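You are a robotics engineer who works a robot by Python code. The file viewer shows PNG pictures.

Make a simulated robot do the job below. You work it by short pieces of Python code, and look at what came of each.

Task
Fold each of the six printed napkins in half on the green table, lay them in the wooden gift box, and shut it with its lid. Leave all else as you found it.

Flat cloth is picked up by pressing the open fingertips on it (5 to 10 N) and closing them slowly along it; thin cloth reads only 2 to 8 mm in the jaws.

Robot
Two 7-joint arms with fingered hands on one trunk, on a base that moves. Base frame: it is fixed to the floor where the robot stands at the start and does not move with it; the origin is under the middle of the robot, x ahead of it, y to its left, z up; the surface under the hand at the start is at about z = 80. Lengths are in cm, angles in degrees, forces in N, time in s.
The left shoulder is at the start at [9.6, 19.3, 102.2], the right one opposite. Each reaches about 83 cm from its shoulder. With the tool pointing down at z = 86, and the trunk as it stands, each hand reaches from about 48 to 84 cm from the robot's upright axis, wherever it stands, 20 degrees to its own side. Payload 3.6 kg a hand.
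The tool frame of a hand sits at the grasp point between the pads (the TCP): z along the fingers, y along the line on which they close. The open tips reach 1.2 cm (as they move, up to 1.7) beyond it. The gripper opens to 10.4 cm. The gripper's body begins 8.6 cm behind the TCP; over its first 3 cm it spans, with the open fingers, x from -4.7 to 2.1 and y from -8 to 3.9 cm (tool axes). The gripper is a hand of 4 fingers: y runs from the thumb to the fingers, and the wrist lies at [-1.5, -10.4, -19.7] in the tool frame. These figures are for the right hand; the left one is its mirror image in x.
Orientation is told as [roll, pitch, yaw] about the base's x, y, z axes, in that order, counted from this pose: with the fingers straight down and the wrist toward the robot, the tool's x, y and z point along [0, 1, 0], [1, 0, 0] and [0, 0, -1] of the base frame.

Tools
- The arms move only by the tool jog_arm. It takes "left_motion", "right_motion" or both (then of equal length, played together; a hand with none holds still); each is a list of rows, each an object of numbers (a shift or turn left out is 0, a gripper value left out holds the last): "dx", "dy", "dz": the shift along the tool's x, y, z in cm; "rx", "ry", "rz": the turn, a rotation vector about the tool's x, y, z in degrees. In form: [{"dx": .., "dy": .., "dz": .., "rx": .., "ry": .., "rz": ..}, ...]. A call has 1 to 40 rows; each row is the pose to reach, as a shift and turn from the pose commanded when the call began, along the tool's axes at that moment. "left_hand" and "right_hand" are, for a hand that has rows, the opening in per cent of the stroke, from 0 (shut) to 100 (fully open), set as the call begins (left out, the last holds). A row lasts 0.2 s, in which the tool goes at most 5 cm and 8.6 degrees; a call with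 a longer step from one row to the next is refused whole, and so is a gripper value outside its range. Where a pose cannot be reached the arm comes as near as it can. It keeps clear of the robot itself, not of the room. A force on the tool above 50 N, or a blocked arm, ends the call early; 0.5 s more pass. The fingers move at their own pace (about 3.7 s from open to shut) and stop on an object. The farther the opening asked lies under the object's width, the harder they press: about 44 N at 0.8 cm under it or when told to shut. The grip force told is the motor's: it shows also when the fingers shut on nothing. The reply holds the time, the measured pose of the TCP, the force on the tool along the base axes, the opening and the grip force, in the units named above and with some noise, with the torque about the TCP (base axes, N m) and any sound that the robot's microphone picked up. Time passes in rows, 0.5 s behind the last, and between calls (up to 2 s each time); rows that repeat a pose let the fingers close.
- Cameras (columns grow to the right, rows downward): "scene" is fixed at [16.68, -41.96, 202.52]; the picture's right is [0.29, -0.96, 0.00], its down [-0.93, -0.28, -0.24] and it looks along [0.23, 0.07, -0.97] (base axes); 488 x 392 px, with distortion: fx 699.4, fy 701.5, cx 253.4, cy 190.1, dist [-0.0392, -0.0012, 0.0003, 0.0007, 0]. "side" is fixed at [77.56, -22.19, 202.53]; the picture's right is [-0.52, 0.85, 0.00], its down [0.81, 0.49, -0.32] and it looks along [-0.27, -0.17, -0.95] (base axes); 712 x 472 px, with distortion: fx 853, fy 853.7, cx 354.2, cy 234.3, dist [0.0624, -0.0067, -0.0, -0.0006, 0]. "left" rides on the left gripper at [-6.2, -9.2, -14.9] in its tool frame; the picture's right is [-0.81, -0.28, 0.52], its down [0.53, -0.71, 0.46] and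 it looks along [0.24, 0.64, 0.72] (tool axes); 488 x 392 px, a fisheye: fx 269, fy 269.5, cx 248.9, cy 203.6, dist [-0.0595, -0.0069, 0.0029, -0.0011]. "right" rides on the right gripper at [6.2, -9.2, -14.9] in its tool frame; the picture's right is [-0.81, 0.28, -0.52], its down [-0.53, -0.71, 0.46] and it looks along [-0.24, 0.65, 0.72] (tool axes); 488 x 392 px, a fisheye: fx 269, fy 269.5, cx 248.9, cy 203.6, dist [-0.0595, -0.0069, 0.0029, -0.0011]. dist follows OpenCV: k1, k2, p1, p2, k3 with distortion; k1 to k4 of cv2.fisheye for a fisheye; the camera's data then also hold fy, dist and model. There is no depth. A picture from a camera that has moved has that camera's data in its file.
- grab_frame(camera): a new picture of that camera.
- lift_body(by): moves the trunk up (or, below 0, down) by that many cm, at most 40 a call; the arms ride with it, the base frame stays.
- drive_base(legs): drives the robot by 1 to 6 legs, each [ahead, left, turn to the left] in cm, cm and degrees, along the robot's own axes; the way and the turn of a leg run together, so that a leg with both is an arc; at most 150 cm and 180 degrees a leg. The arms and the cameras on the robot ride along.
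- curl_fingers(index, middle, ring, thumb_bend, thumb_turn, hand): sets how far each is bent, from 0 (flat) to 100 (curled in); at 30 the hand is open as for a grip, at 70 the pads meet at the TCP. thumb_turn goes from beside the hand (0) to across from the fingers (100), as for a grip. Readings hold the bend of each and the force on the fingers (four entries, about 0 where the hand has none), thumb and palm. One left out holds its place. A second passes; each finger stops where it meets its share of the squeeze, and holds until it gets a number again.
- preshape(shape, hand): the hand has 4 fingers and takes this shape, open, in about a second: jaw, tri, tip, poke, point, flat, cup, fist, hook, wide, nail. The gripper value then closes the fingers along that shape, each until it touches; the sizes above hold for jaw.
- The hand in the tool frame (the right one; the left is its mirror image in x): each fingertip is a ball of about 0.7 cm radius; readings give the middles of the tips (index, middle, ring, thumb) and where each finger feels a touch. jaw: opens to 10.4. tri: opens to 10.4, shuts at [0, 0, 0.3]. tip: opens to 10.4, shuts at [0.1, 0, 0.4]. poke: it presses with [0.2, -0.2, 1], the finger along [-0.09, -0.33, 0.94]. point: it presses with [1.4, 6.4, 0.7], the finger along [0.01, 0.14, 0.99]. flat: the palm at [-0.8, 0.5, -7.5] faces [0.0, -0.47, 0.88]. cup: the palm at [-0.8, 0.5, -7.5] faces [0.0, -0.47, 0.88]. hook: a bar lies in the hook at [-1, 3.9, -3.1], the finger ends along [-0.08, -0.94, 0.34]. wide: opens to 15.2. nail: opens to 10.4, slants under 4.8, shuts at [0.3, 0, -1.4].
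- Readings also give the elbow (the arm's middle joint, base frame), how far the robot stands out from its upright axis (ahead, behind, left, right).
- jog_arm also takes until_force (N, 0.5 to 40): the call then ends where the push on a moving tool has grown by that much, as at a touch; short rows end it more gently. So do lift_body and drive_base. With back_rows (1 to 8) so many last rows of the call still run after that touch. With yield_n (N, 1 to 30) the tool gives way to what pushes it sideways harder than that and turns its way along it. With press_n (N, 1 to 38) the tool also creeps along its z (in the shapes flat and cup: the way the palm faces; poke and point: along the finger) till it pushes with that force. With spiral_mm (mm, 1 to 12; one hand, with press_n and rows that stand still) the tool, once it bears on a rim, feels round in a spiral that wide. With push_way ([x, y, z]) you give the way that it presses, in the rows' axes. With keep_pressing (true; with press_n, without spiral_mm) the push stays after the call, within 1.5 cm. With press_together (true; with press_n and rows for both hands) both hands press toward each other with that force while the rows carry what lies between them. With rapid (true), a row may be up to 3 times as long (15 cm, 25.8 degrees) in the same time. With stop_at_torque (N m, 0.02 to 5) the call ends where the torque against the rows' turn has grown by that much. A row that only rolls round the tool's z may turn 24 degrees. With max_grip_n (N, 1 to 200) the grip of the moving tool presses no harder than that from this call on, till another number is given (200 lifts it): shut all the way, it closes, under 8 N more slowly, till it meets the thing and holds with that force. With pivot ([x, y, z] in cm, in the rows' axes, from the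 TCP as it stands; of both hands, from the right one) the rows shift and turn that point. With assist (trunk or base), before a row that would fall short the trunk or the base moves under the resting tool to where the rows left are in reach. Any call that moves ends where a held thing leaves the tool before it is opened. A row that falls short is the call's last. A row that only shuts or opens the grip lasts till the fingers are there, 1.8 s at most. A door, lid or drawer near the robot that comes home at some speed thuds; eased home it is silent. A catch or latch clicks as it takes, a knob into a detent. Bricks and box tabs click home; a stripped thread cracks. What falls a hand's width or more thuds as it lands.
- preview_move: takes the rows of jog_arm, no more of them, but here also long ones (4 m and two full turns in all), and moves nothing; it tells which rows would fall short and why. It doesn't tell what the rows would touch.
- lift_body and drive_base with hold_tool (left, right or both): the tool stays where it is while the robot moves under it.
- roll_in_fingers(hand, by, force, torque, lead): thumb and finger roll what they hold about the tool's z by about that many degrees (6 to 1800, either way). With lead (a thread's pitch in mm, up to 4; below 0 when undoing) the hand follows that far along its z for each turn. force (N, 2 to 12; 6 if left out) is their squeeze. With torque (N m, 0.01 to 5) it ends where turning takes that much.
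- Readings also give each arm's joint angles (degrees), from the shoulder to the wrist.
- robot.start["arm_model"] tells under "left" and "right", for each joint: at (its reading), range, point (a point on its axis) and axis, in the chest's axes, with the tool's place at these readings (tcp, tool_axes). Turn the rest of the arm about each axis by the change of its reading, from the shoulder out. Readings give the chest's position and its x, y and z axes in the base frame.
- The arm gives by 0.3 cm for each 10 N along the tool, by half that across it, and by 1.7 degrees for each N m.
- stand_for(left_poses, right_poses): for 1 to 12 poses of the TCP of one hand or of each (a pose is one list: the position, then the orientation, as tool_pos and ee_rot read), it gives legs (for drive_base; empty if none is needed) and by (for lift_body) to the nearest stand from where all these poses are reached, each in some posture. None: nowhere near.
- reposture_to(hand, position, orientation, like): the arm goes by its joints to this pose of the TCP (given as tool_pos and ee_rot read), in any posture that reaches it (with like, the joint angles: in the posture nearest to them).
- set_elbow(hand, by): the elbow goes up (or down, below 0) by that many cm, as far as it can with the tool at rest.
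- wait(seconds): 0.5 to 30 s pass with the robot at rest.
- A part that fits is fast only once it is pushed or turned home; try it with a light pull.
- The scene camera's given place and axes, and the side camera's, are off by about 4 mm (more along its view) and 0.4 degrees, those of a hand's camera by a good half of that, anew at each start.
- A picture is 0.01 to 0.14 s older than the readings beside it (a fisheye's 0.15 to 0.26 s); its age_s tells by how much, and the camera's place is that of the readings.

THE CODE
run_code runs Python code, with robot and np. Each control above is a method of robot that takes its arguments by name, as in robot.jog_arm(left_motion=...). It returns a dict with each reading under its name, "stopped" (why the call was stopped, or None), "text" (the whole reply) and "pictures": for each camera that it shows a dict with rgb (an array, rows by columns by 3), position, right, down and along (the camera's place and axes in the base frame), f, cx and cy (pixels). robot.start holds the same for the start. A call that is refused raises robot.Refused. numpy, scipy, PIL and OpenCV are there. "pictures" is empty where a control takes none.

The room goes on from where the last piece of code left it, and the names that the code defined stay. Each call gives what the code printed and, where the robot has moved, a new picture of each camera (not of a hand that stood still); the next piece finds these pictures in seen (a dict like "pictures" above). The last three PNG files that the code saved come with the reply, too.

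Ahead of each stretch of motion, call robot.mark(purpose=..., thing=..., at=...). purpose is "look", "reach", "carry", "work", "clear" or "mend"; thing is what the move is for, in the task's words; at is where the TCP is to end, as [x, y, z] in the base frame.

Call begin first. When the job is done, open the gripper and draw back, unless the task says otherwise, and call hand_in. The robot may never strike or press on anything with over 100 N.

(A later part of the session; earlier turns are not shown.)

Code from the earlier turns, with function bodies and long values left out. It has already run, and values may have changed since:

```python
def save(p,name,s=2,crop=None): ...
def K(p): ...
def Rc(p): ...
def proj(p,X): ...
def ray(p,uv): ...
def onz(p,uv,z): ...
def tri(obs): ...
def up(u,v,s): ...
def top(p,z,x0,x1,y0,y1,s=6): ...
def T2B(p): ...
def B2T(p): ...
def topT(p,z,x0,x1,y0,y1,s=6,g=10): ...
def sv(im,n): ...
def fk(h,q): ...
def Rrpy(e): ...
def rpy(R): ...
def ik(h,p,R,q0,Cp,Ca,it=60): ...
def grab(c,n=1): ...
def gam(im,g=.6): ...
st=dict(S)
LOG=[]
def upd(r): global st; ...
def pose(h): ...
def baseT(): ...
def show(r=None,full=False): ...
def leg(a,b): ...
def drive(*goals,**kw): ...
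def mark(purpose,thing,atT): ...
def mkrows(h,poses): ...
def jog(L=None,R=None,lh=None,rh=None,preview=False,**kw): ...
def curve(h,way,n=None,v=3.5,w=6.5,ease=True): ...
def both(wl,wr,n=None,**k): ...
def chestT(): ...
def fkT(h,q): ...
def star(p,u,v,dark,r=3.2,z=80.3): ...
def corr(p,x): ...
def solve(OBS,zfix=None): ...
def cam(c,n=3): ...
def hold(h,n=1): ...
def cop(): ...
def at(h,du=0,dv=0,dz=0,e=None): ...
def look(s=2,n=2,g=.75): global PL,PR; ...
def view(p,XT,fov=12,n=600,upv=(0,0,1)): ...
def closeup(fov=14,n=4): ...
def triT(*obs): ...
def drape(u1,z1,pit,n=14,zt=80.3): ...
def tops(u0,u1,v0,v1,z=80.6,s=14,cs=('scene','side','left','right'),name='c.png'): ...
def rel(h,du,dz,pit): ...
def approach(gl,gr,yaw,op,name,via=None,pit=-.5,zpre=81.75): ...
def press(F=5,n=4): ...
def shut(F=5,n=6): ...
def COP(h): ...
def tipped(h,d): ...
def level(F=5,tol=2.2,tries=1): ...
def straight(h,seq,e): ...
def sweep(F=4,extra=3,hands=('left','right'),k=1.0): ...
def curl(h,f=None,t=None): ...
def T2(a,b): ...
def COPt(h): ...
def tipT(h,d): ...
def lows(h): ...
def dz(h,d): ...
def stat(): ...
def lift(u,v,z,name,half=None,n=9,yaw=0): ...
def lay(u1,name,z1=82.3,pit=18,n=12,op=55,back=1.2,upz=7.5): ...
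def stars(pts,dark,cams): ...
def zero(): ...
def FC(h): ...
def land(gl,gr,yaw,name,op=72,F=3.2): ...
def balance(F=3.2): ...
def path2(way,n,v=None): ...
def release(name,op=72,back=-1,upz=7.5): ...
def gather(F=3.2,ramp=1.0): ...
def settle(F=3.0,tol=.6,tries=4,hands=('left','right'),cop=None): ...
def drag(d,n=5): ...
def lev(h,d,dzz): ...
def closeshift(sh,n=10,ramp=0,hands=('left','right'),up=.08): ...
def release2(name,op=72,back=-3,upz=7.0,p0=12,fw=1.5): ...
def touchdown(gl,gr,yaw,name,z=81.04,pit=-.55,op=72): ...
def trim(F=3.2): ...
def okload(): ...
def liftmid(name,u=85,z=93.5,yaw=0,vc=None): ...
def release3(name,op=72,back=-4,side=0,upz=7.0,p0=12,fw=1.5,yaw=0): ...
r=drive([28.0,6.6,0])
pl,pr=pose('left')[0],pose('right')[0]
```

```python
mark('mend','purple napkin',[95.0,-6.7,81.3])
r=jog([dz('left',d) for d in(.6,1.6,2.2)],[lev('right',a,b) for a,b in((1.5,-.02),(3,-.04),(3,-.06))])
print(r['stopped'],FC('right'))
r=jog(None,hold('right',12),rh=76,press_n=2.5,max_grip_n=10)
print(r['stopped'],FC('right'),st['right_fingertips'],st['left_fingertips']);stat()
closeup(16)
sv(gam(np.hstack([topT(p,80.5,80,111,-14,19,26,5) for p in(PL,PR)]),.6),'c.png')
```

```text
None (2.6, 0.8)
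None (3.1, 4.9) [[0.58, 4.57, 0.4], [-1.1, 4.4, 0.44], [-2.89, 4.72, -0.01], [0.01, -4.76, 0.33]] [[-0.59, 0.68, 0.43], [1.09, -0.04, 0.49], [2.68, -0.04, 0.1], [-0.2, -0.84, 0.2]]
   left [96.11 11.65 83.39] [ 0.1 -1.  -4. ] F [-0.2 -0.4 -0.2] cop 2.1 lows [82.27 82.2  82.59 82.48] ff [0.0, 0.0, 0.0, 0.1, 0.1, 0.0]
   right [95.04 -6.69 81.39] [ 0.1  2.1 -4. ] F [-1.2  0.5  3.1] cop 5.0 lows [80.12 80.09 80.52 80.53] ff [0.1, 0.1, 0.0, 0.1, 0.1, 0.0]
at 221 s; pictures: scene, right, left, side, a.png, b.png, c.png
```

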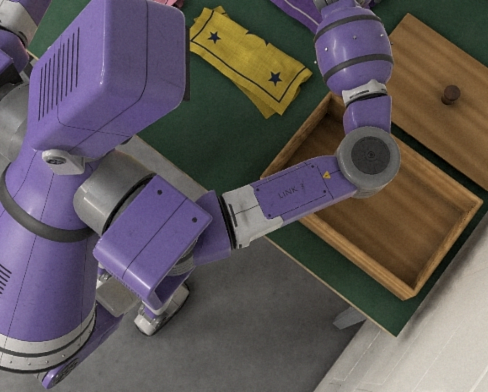

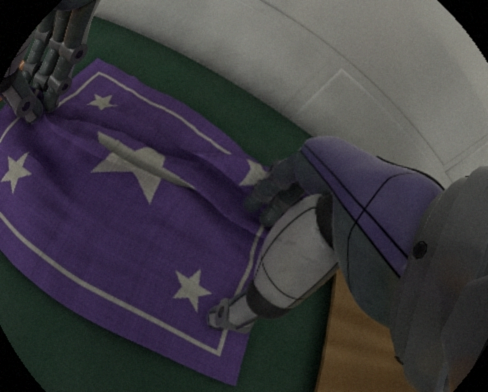

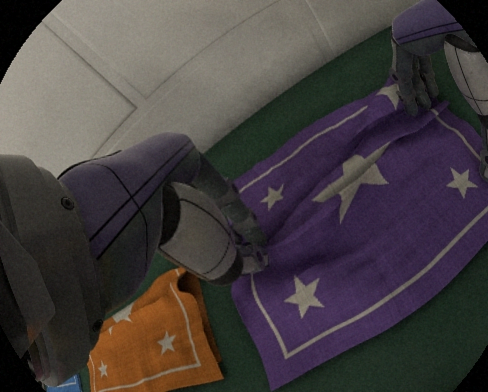

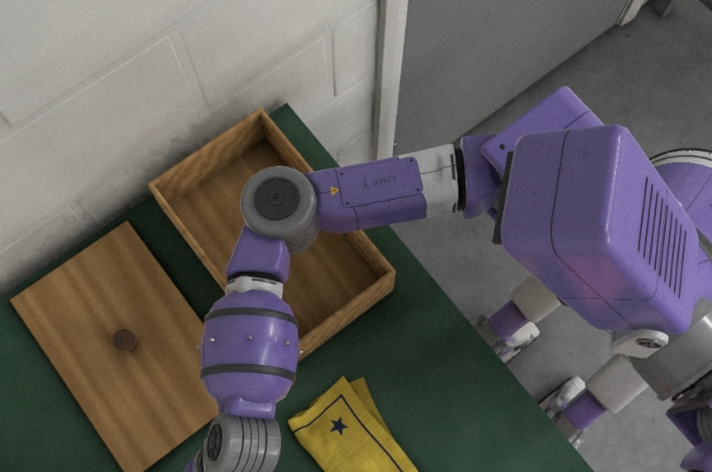

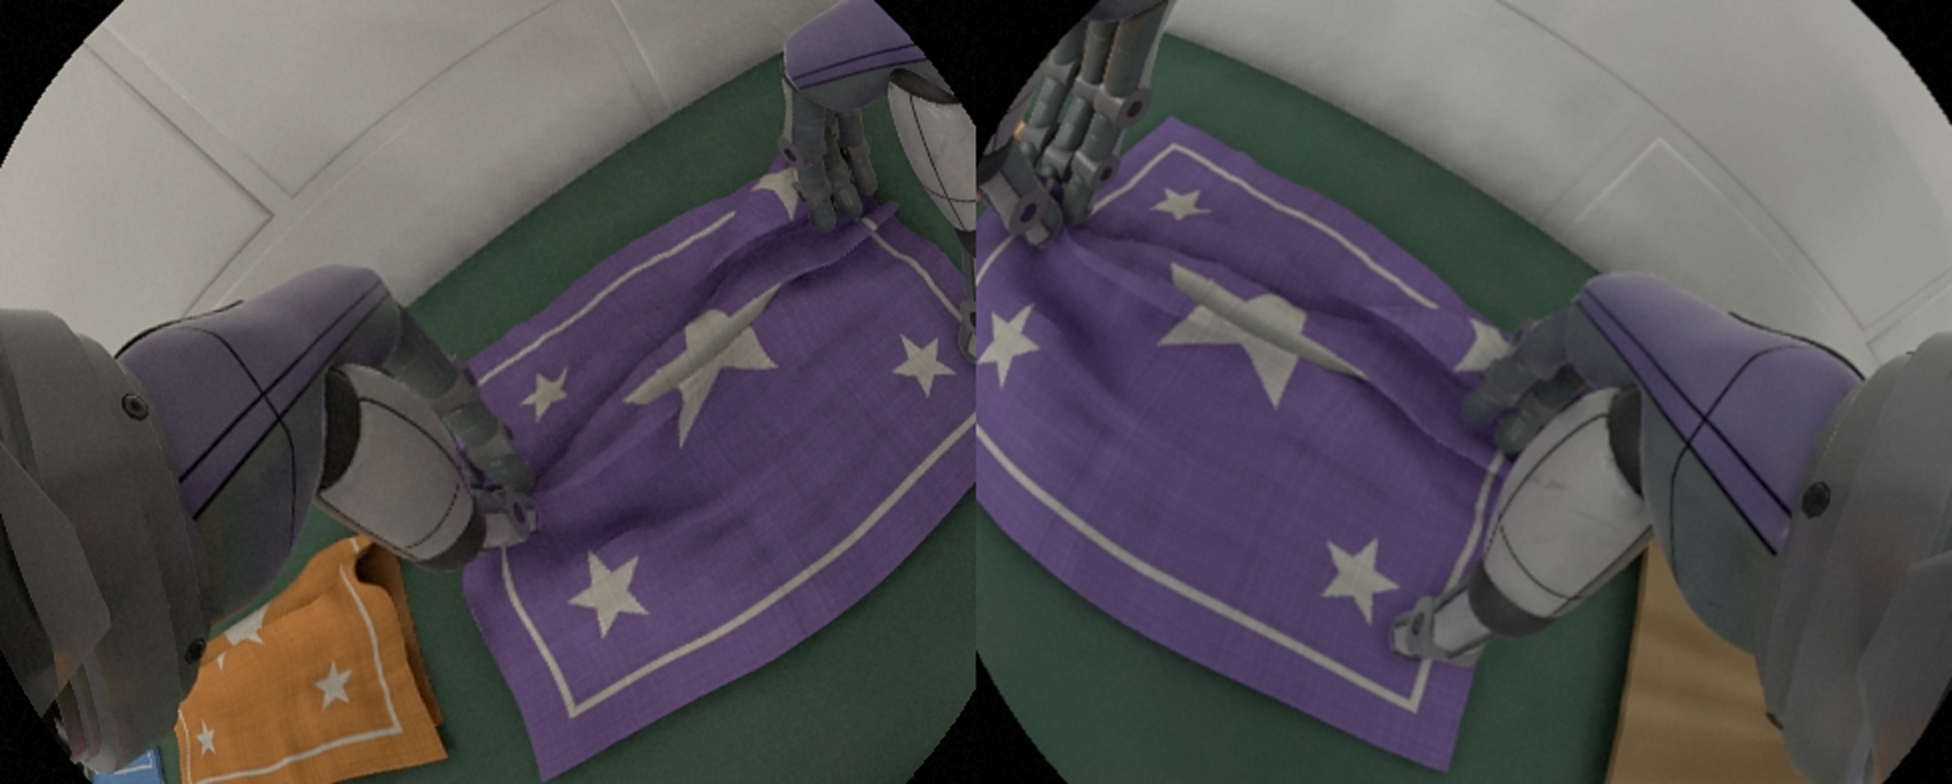

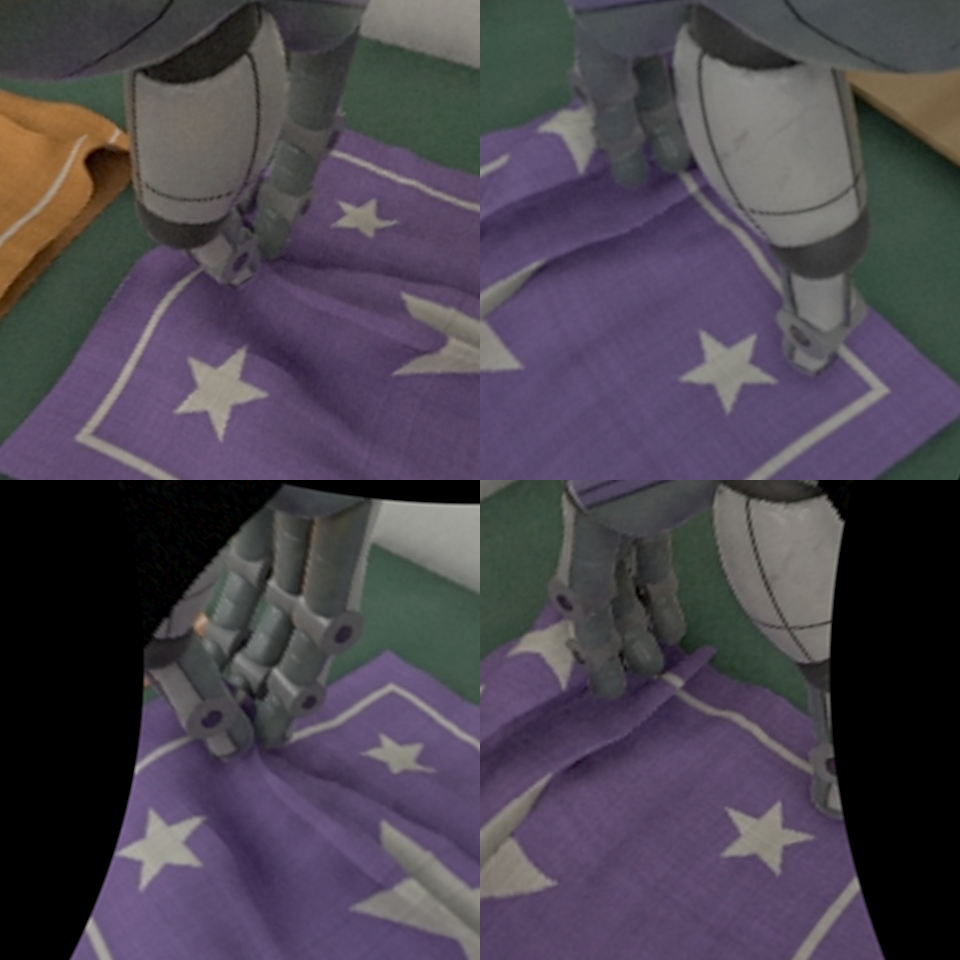

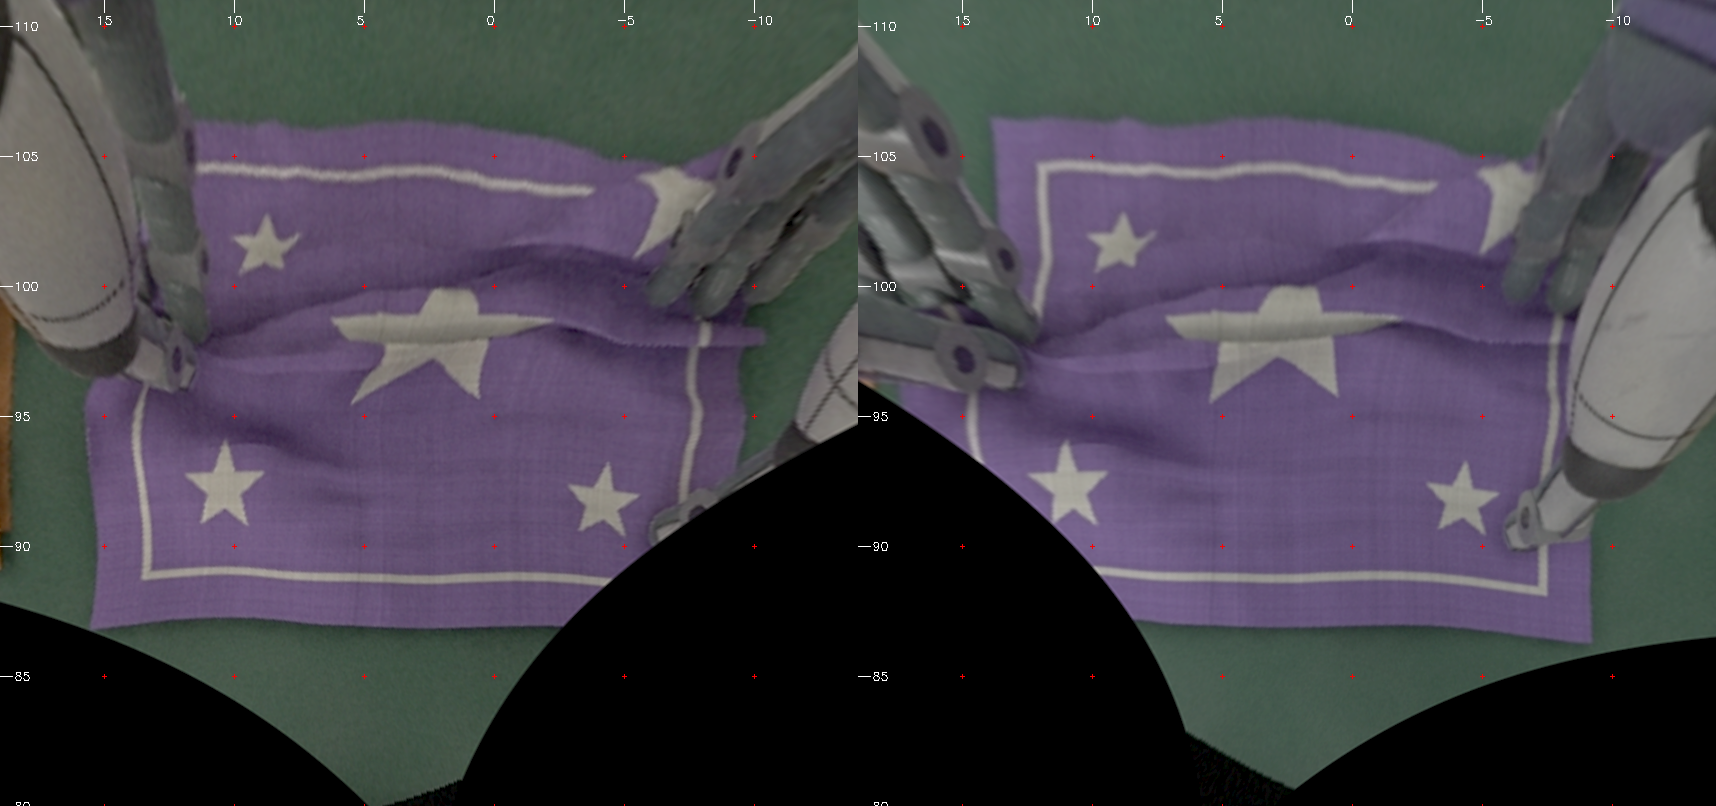

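```python
mark('mend','purple napkin',[97.6,-5.8,84.0])
L,R=both([[97.0,11.7,85.6,0,-.5,-2]],[[95.2,-6.6,83.0,0,1.5,-3],[97.4,-5.8,84.4,0,0,-2]],n=6)
r=jog(L,R,rh=62,max_grip_n=10);print(r['stopped'],st['left_fingertips']);stat()
look(n=6)
sv(gam(np.hstack([topT(p,81,80,111,-14,19,26,5) for p in(PL,PR)]),.6),'c.png')
sv(gam(np.hstack([view(PL,[98,-4,81],16,800),view(PR,[98,-4,81],16,800)]),.5),'b.png')
```

```text
None [[-0.59, 0.68, 0.43], [1.09, -0.04, 0.49], [2.68, -0.04, 0.1], [-0.2, -0.84, 0.2]]
   left [97.03 11.63 85.63] [-0.3 -0.5 -2.1] F [ 0.1  0.  -0.2] cop 0.7 lows [84.51 84.43 84.82 84.72] ff [0.0, 0.0, 0.0, 0.0, 0.1, 0.0]
   right [97.48 -5.83 84.25] [-0.1  0.6 -2. ] F [-0.1  0.3  0. ] cop 0.5 lows [83.15 83.13 83.55 83.29] ff [0.0, 0.0, 0.0, 0.1, 0.0, 0.0]
at 222 s; pictures: scene, right, left, side, a.png, c.png, b.png
```

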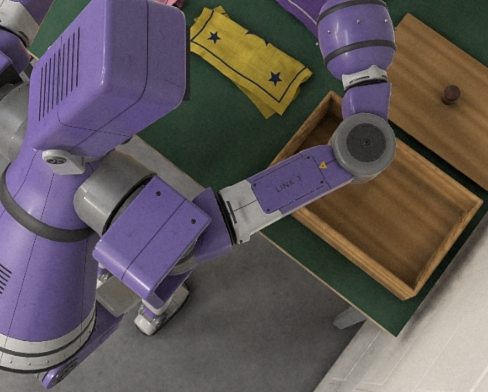

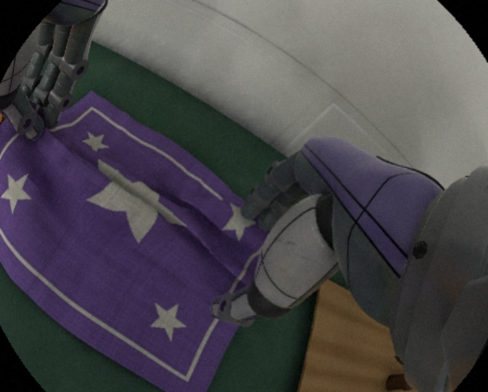

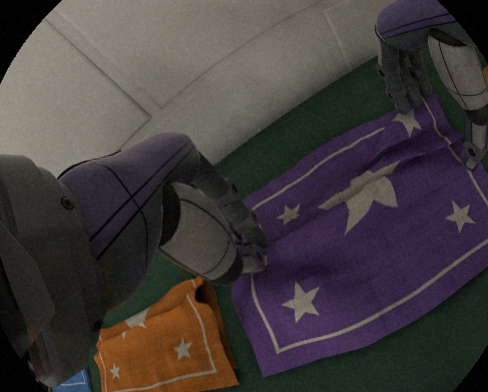

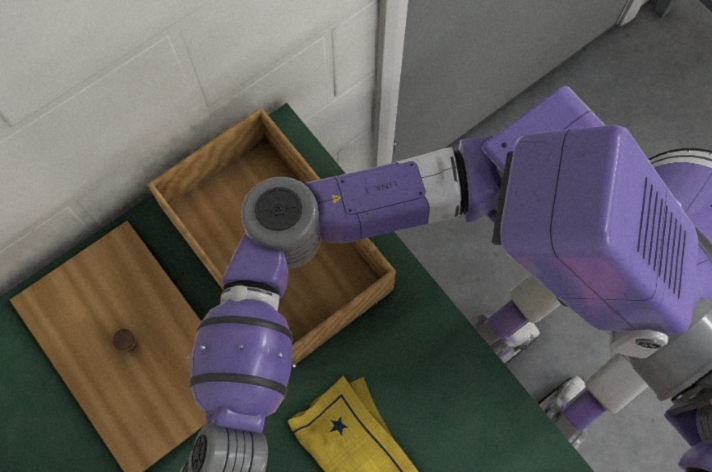

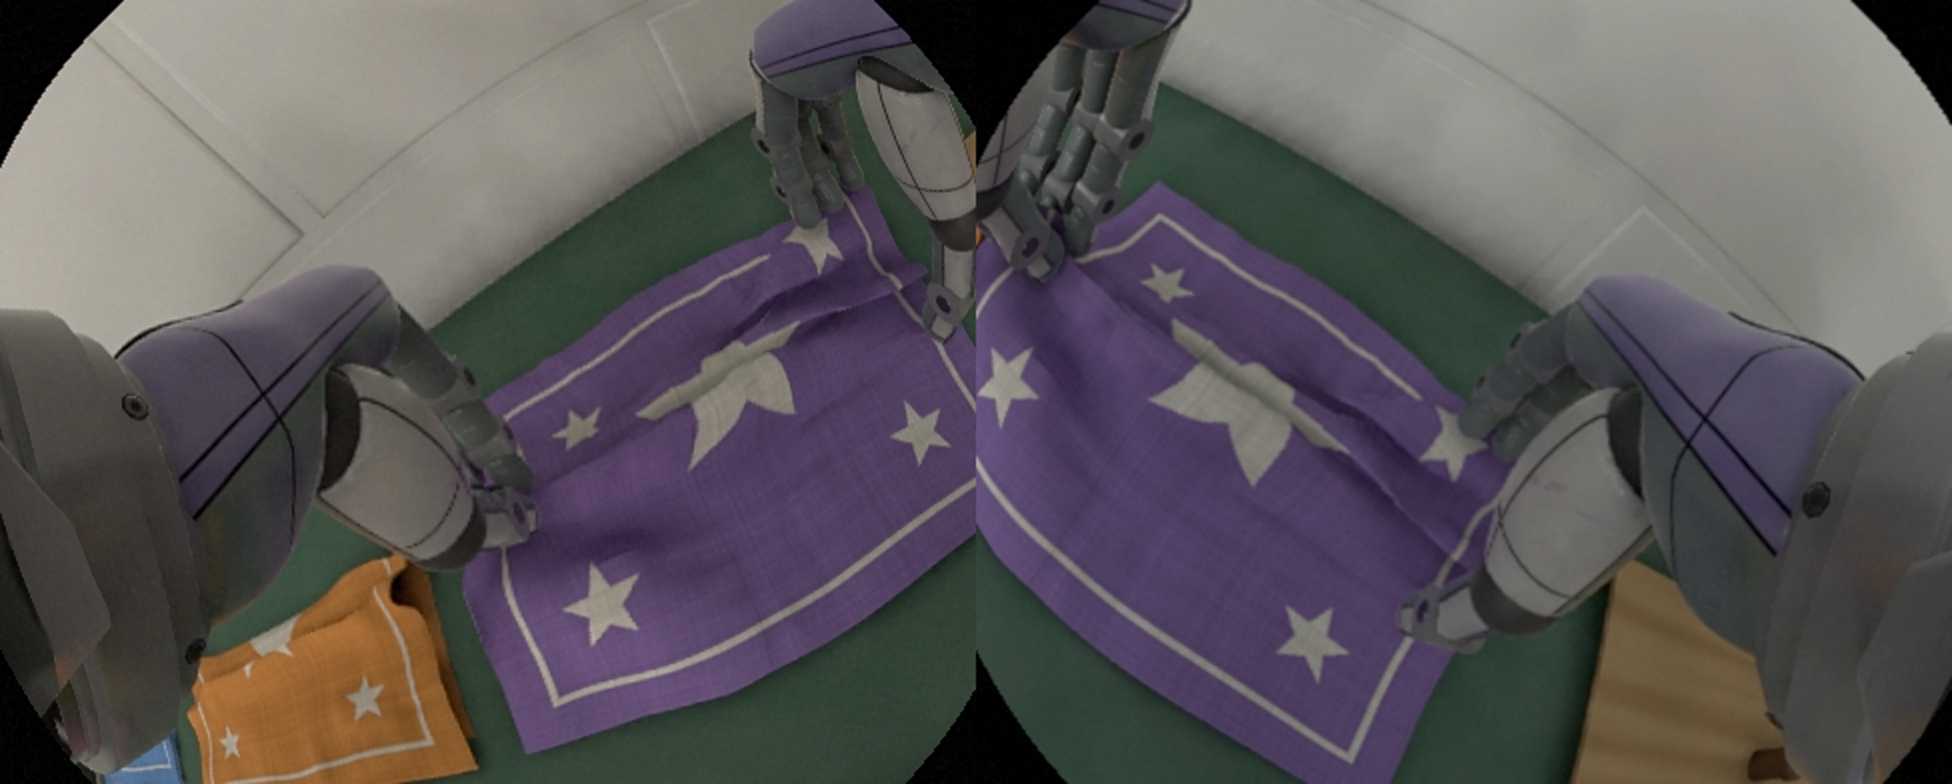

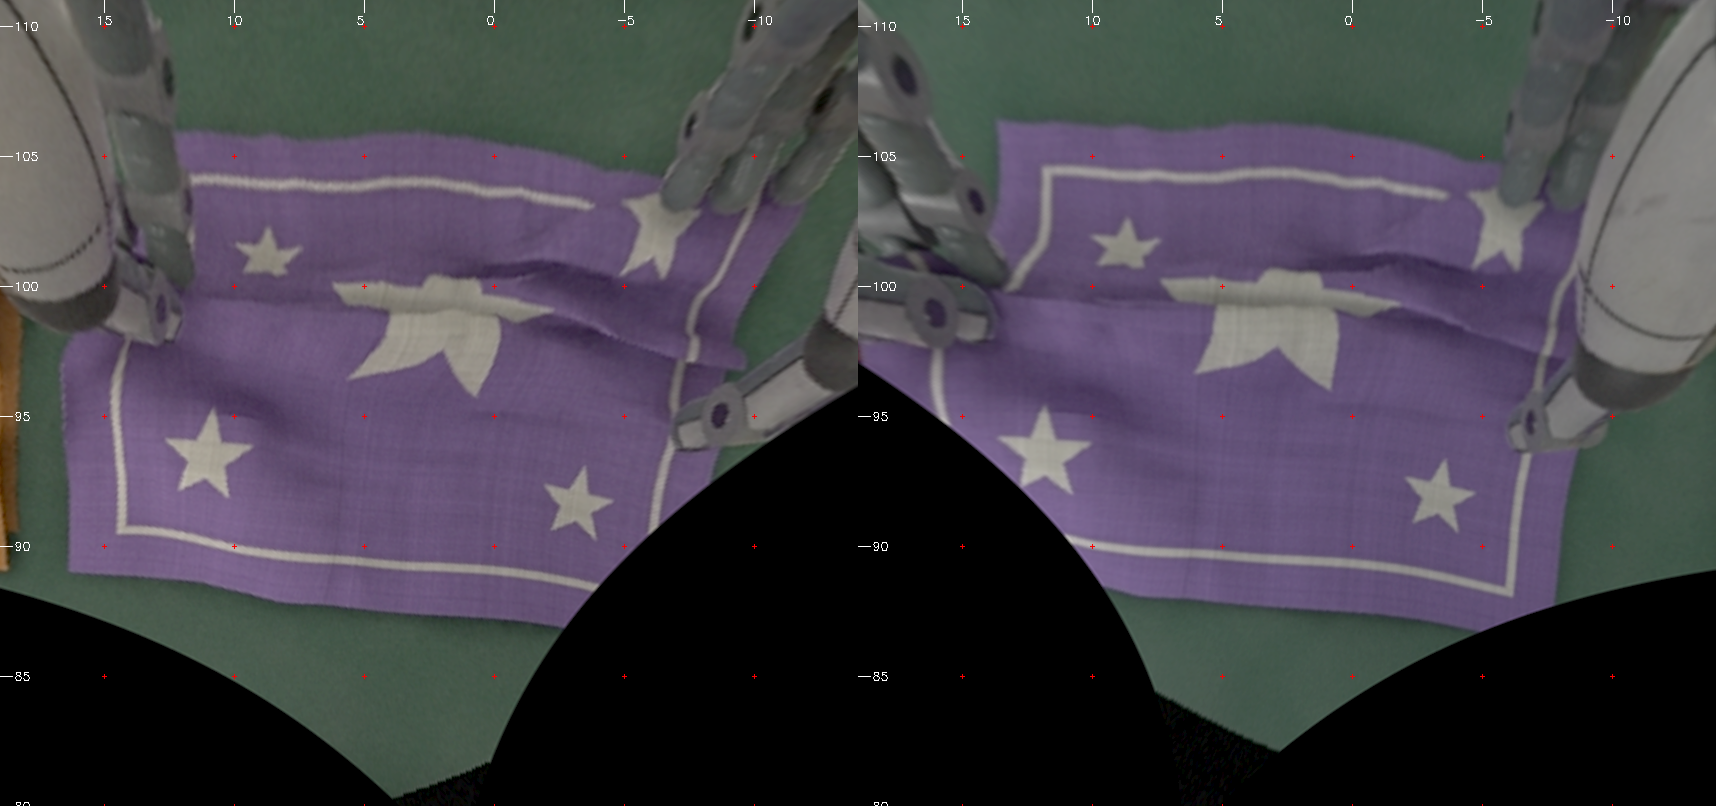

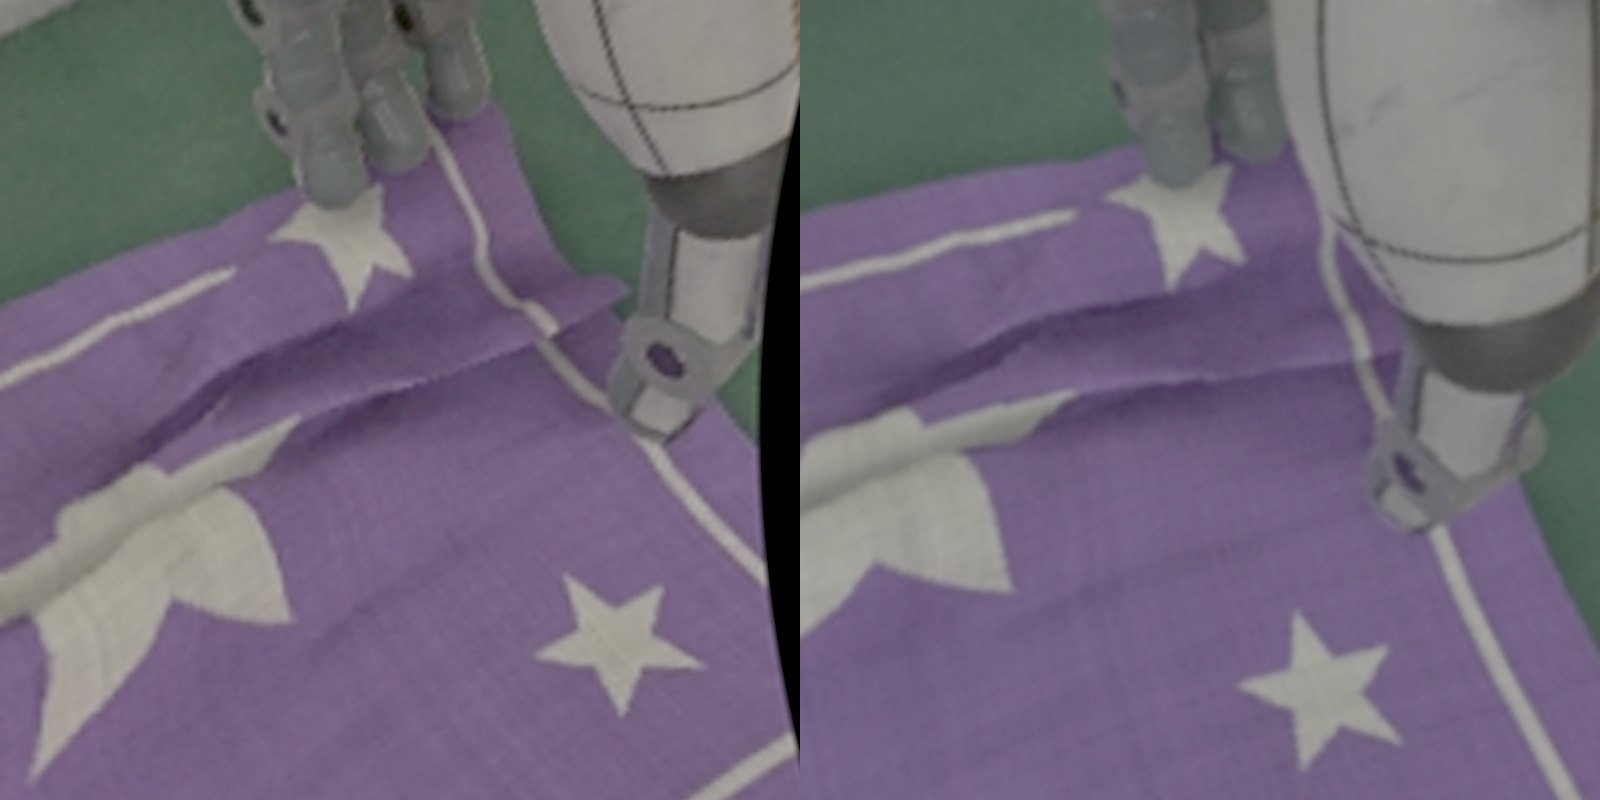

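```python
def vray(p,XT,fov,n,px):
    X=T2B(XT);a=X-p['position'];a/=np.linalg.norm(a)
    rgt=np.cross(a,[0,0,1]);rgt/=np.linalg.norm(rgt);dn=np.cross(a,rgt)
    Q=X+(px[0]/n-.5)*fov*rgt+(px[1]/n-.5)*fov*dn
    return proj(p,Q)[0]
def V2(XT,fov,n,a,b,off=None):
    off=n if off is None else off
    return triT((PL,vray(PL,XT,fov,n,a)),(PR,vray(PR,XT,fov,n,(b[0]-off,b[1]))))
for nm,a,b in [('lip at line',(555,332),(1367,360)),('arm tip',(301,416),(1078,392)),('star low1',(352,310),(1170,290)),('star low2',(413,276),(1245,265)),('star left',(268,239),(1105,198)),('star right',(383,186),(1232,163)),('near star',(617,640),(1322,690)),('big low R',(292,622),(1013,592)),('kink',(483,262),(1328,262))]:
    print(nm,V2([98,-4,81],16,800,a,b))
```

```text
lip at line (array([97. , -7.3, 81.5]), [array([-0.8, -0.8]), array([-0.3,  1.2])])
arm tip (array([98.4, -1.7, 82.4]), [array([-1. , -1.1]), array([-0.6,  1.6])])
star low1 (array([99.9, -4.4, 82. ]), [array([-0.8, -1. ]), array([-0.5,  1.3])])
star low2 (array([100. ,  -6.1,  81.7]), [array([-0.9, -1. ]), array([-0.5,  1.3])])
star left (array([101.9,  -3.9,  82.8]), [array([-0.9, -1.2]), array([-0.7,  1.5])])
star right (array([101.3,  -6.5,  83.1]), [array([-1.2, -1.6]), array([-1.,  2.])])
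near star (array([91.9, -3.5, 80.4]), [array([-1.2, -1.1]), array([-0.3,  1.8])])
big low R (array([95.7,  0.8, 81.3]), [array([-1.1, -1.2]), array([-0.5,  1.7])])
kink (array([99.8, -8.1, 80.8]), [array([-0.7, -0.8]), array([-0.4,  1.2])])
at 222 s; pictures: none, as the robot has not moved
```

```python
mark('mend','purple napkin',[99.3,-5.2,81.5])
R=curve('right',[[97.2,-5.05,83.0,0,0,-5],[97.1,-5.0,81.52,0,-.3,-6]],n=5)
r=jog(None,R,rh=45,max_grip_n=10);print(r['stopped'],FC('right'),pose('right')[0].round(2))
p,Rr=pose('right');y=np.array([np.cos(np.radians(-6)),np.sin(np.radians(-6)),0])
S=[.1,.38,.66,.94,1.22,1.5,1.78,2.02,2.15,2.2,2.2]
r=jog(None,[(p+y*s,Rr) for s in S],rh=0,max_grip_n=10)
print(r['stopped'],FC('right'),st['right_fingertips'],st['right_opening'],st['right_gripper_force'])
closeup(14)
```

```text
None (0.2, 1.2) [97.07 -4.98 81.52]
None (2.1, -0.2) [[0.54, 0.59, 0.47], [-1.06, 0.27, 0.49], [-2.78, -0.02, 0.02], [0.0, -0.92, 0.47]] 0.0 10.3
at 227 s; pictures: scene, right, side, a.png, b.png
```

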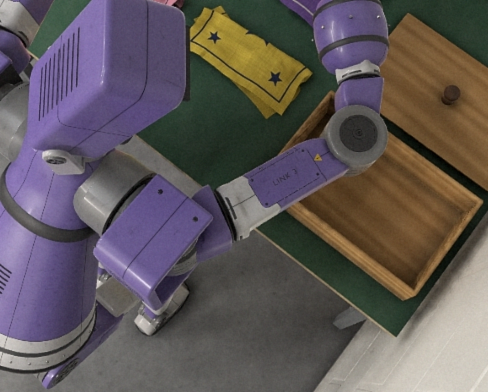

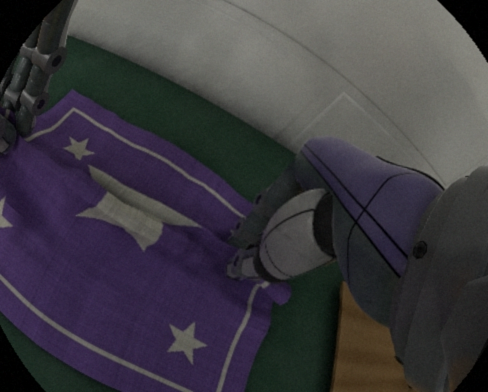

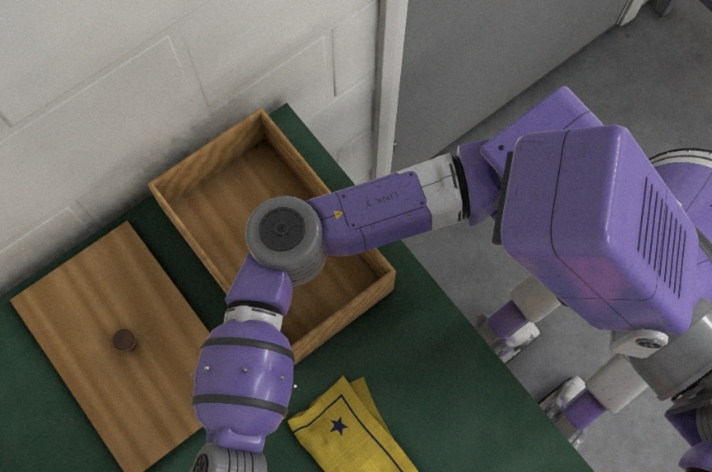

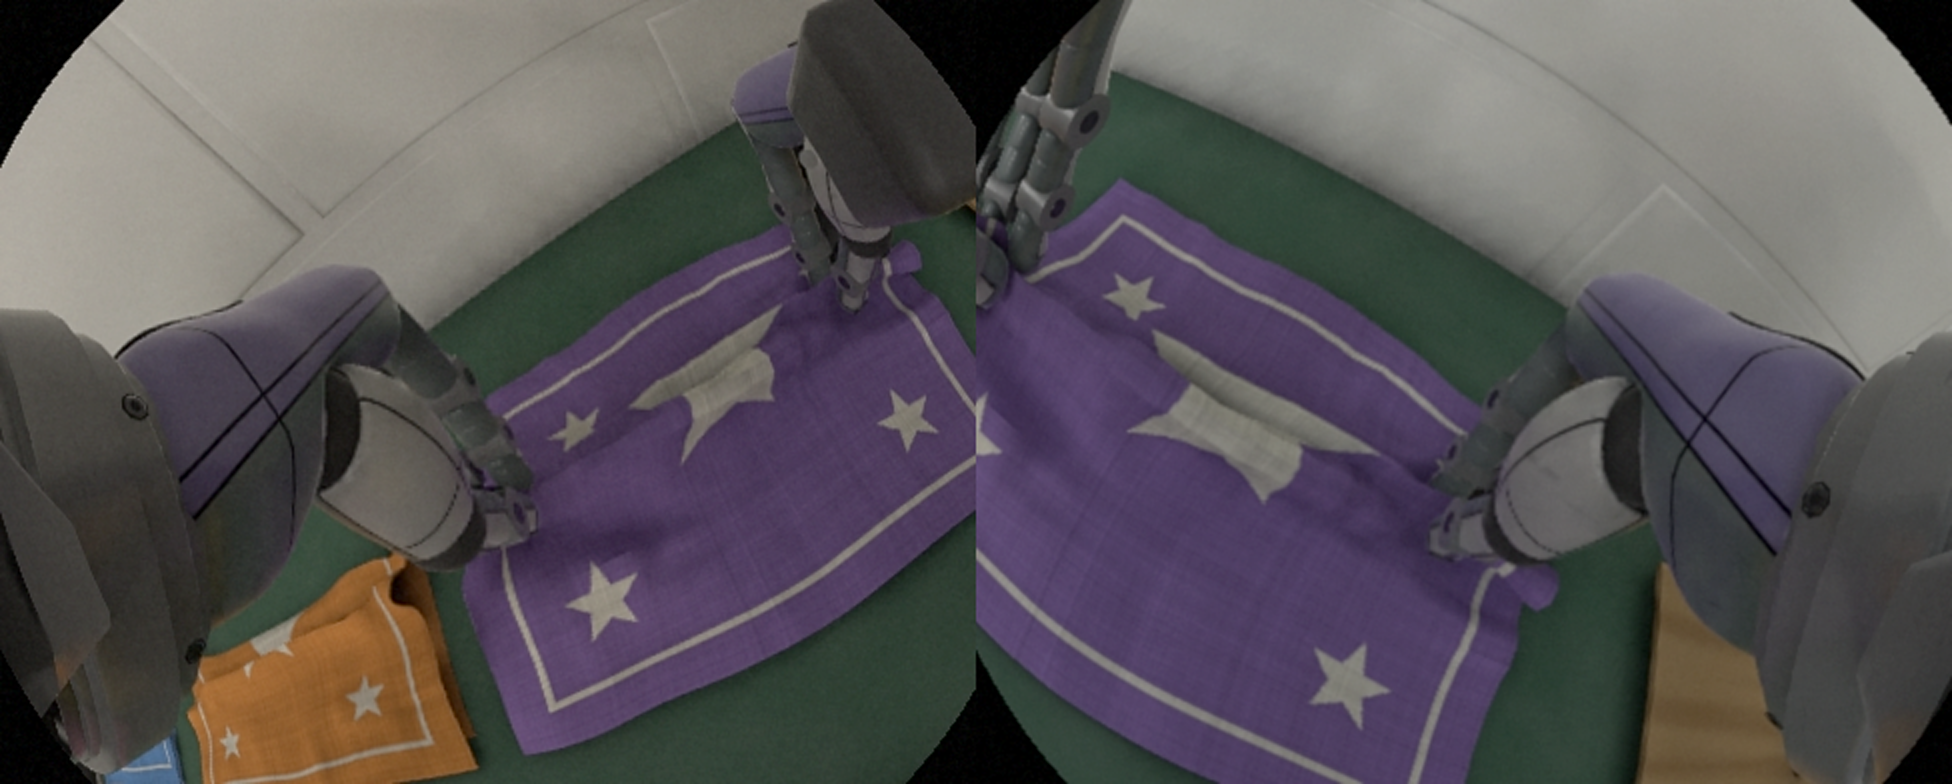

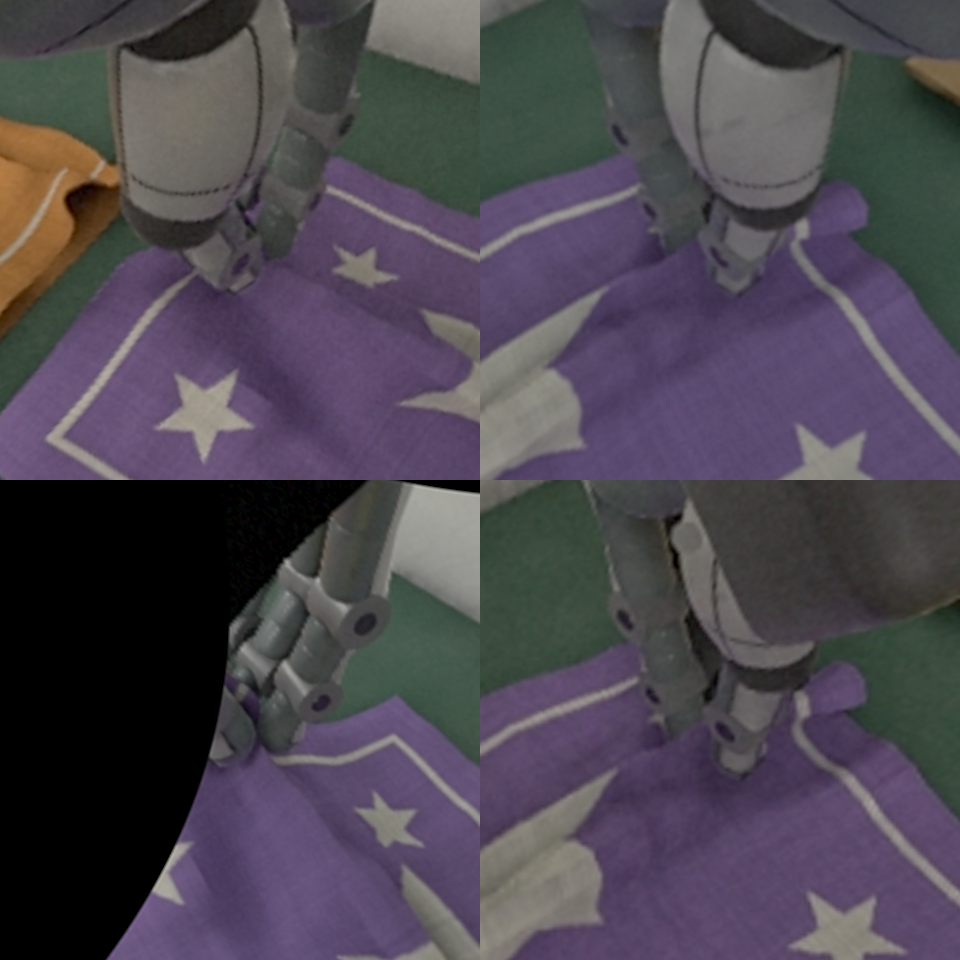

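```python
mark('work','purple napkin',[85,3.2,93.5])
L,R=both([[96.9,11.65,86.3,0,-.5,-2],[93.5,11.75,90.5,0,0,-1],[85,11.8,93.5,0,0,0]],[[99.0,-5.2,84.0,0,-.3,-5],[94.5,-5.35,90.2,0,0,-2.5],[85,-5.4,93.5,0,0,0]],n=12)
r=jog(L,R);print(r['stopped'],st['left_fingertips'],st['right_fingertips']);stat();look(n=4)
```

```text
None [[-0.59, 0.68, 0.43], [1.09, -0.04, 0.49], [2.68, -0.04, 0.1], [-0.2, -0.84, 0.2]] [[0.54, 0.59, 0.47], [-1.21, 0.21, 0.5], [-2.78, -0.02, 0.02], [-0.01, -0.65, 0.4]]
   left [85.01 11.81 93.47] [ 0.2  0.  -0. ] F [-0.1 -0.  -0.5] cop 2.0 lows [92.34 92.28 92.68 92.57] ff [0.0, 0.0, 0.0, 0.0, 0.0, 0.0]
   right [84.96 -5.42 93.34] [ 0.  -0.4  0.2] F [0.4 0.5 0. ] cop -2.1 lows [92.17 92.14 92.62 92.24] ff [0.1, 0.0, 0.0, 0.1, 0.0, 0.1]
at 229 s; pictures: scene, right, left, side, a.png
```

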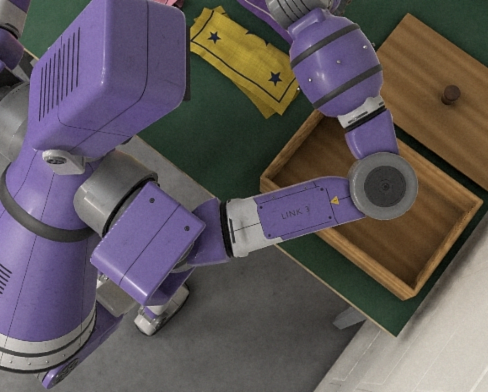

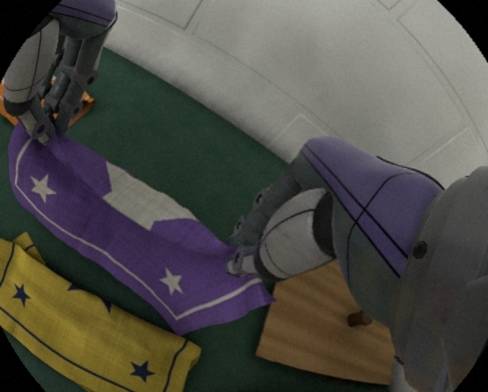

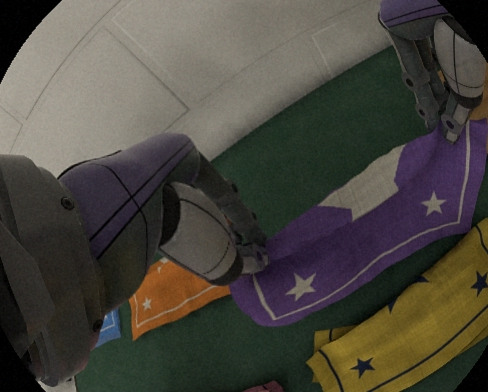

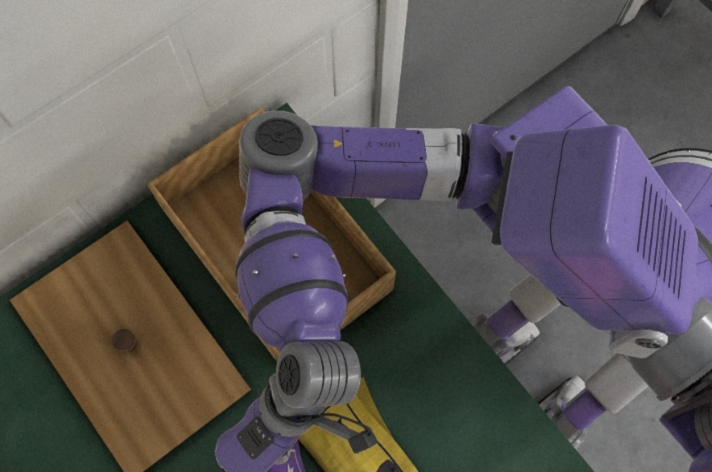

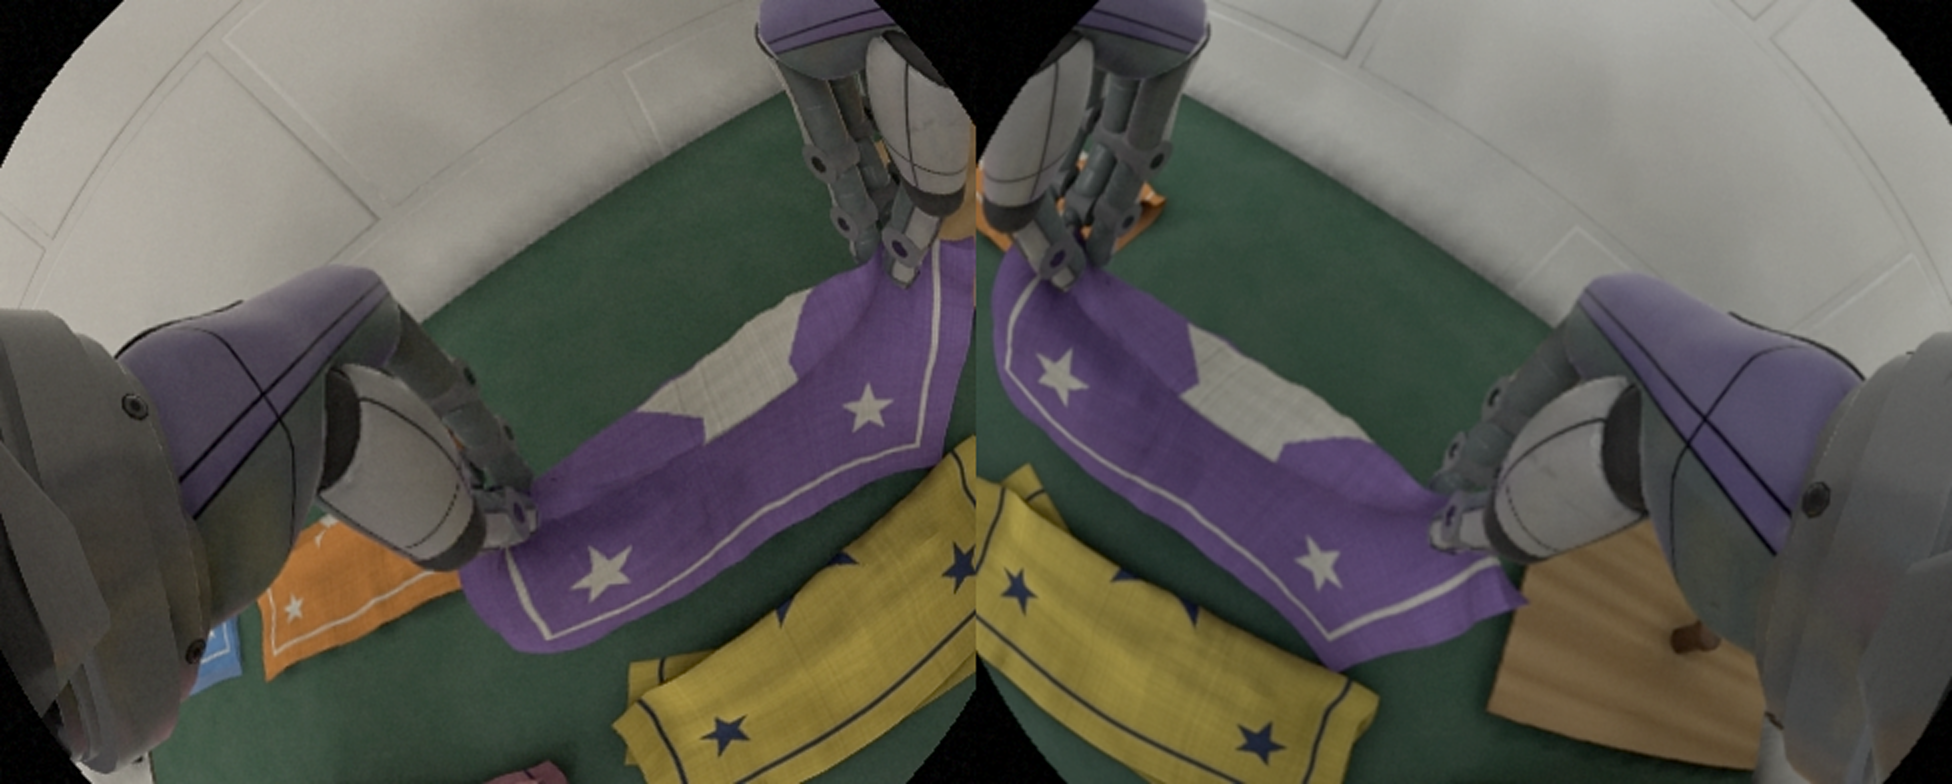

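```python
L,R=path2([[88,91.8,1],[92.5,88,4],[97,84.6,8],[100,82.1,12]],15)
t=jog(L,R,preview=True)['text'];print(t[:150])
if t.startswith('every'):
    mark('work','purple napkin',[100,3.2,82.1])
    r=jog(L,R);print(r['stopped']);stat();look(n=4)
    sv(gam(np.hstack([topT(p,80.6,80,110,-14,20,24,5) for p in(PL,PR)]),.6),'c.png')
```

```text
every row is in reach
left fingertips at the last pose, as now bent (base frame): [[98.0, -25.6, 81.6], [97.9, -23.7, 81.6], [98.6, -22.3, 82.0], [96.
None
   left [100.03  11.85  82.17] [-0.  11.6 -0.1] F [ 0.2 -0.3  0.2] cop -1.5 lows [80.91 81.   81.38 81.44] ff [0.0, 0.0, 0.0, 0.1, 0.1, 0.1]
   right [99.96 -5.42 82.07] [-0.1 12.  -0. ] F [-0.3  0.5  0. ] cop 2.1 lows [80.79 80.84 81.36 81.11] ff [0.0, 0.1, 0.0, 0.0, 0.1, 0.1]
at 234 s; pictures: scene, right, left, side, a.png, c.png
```

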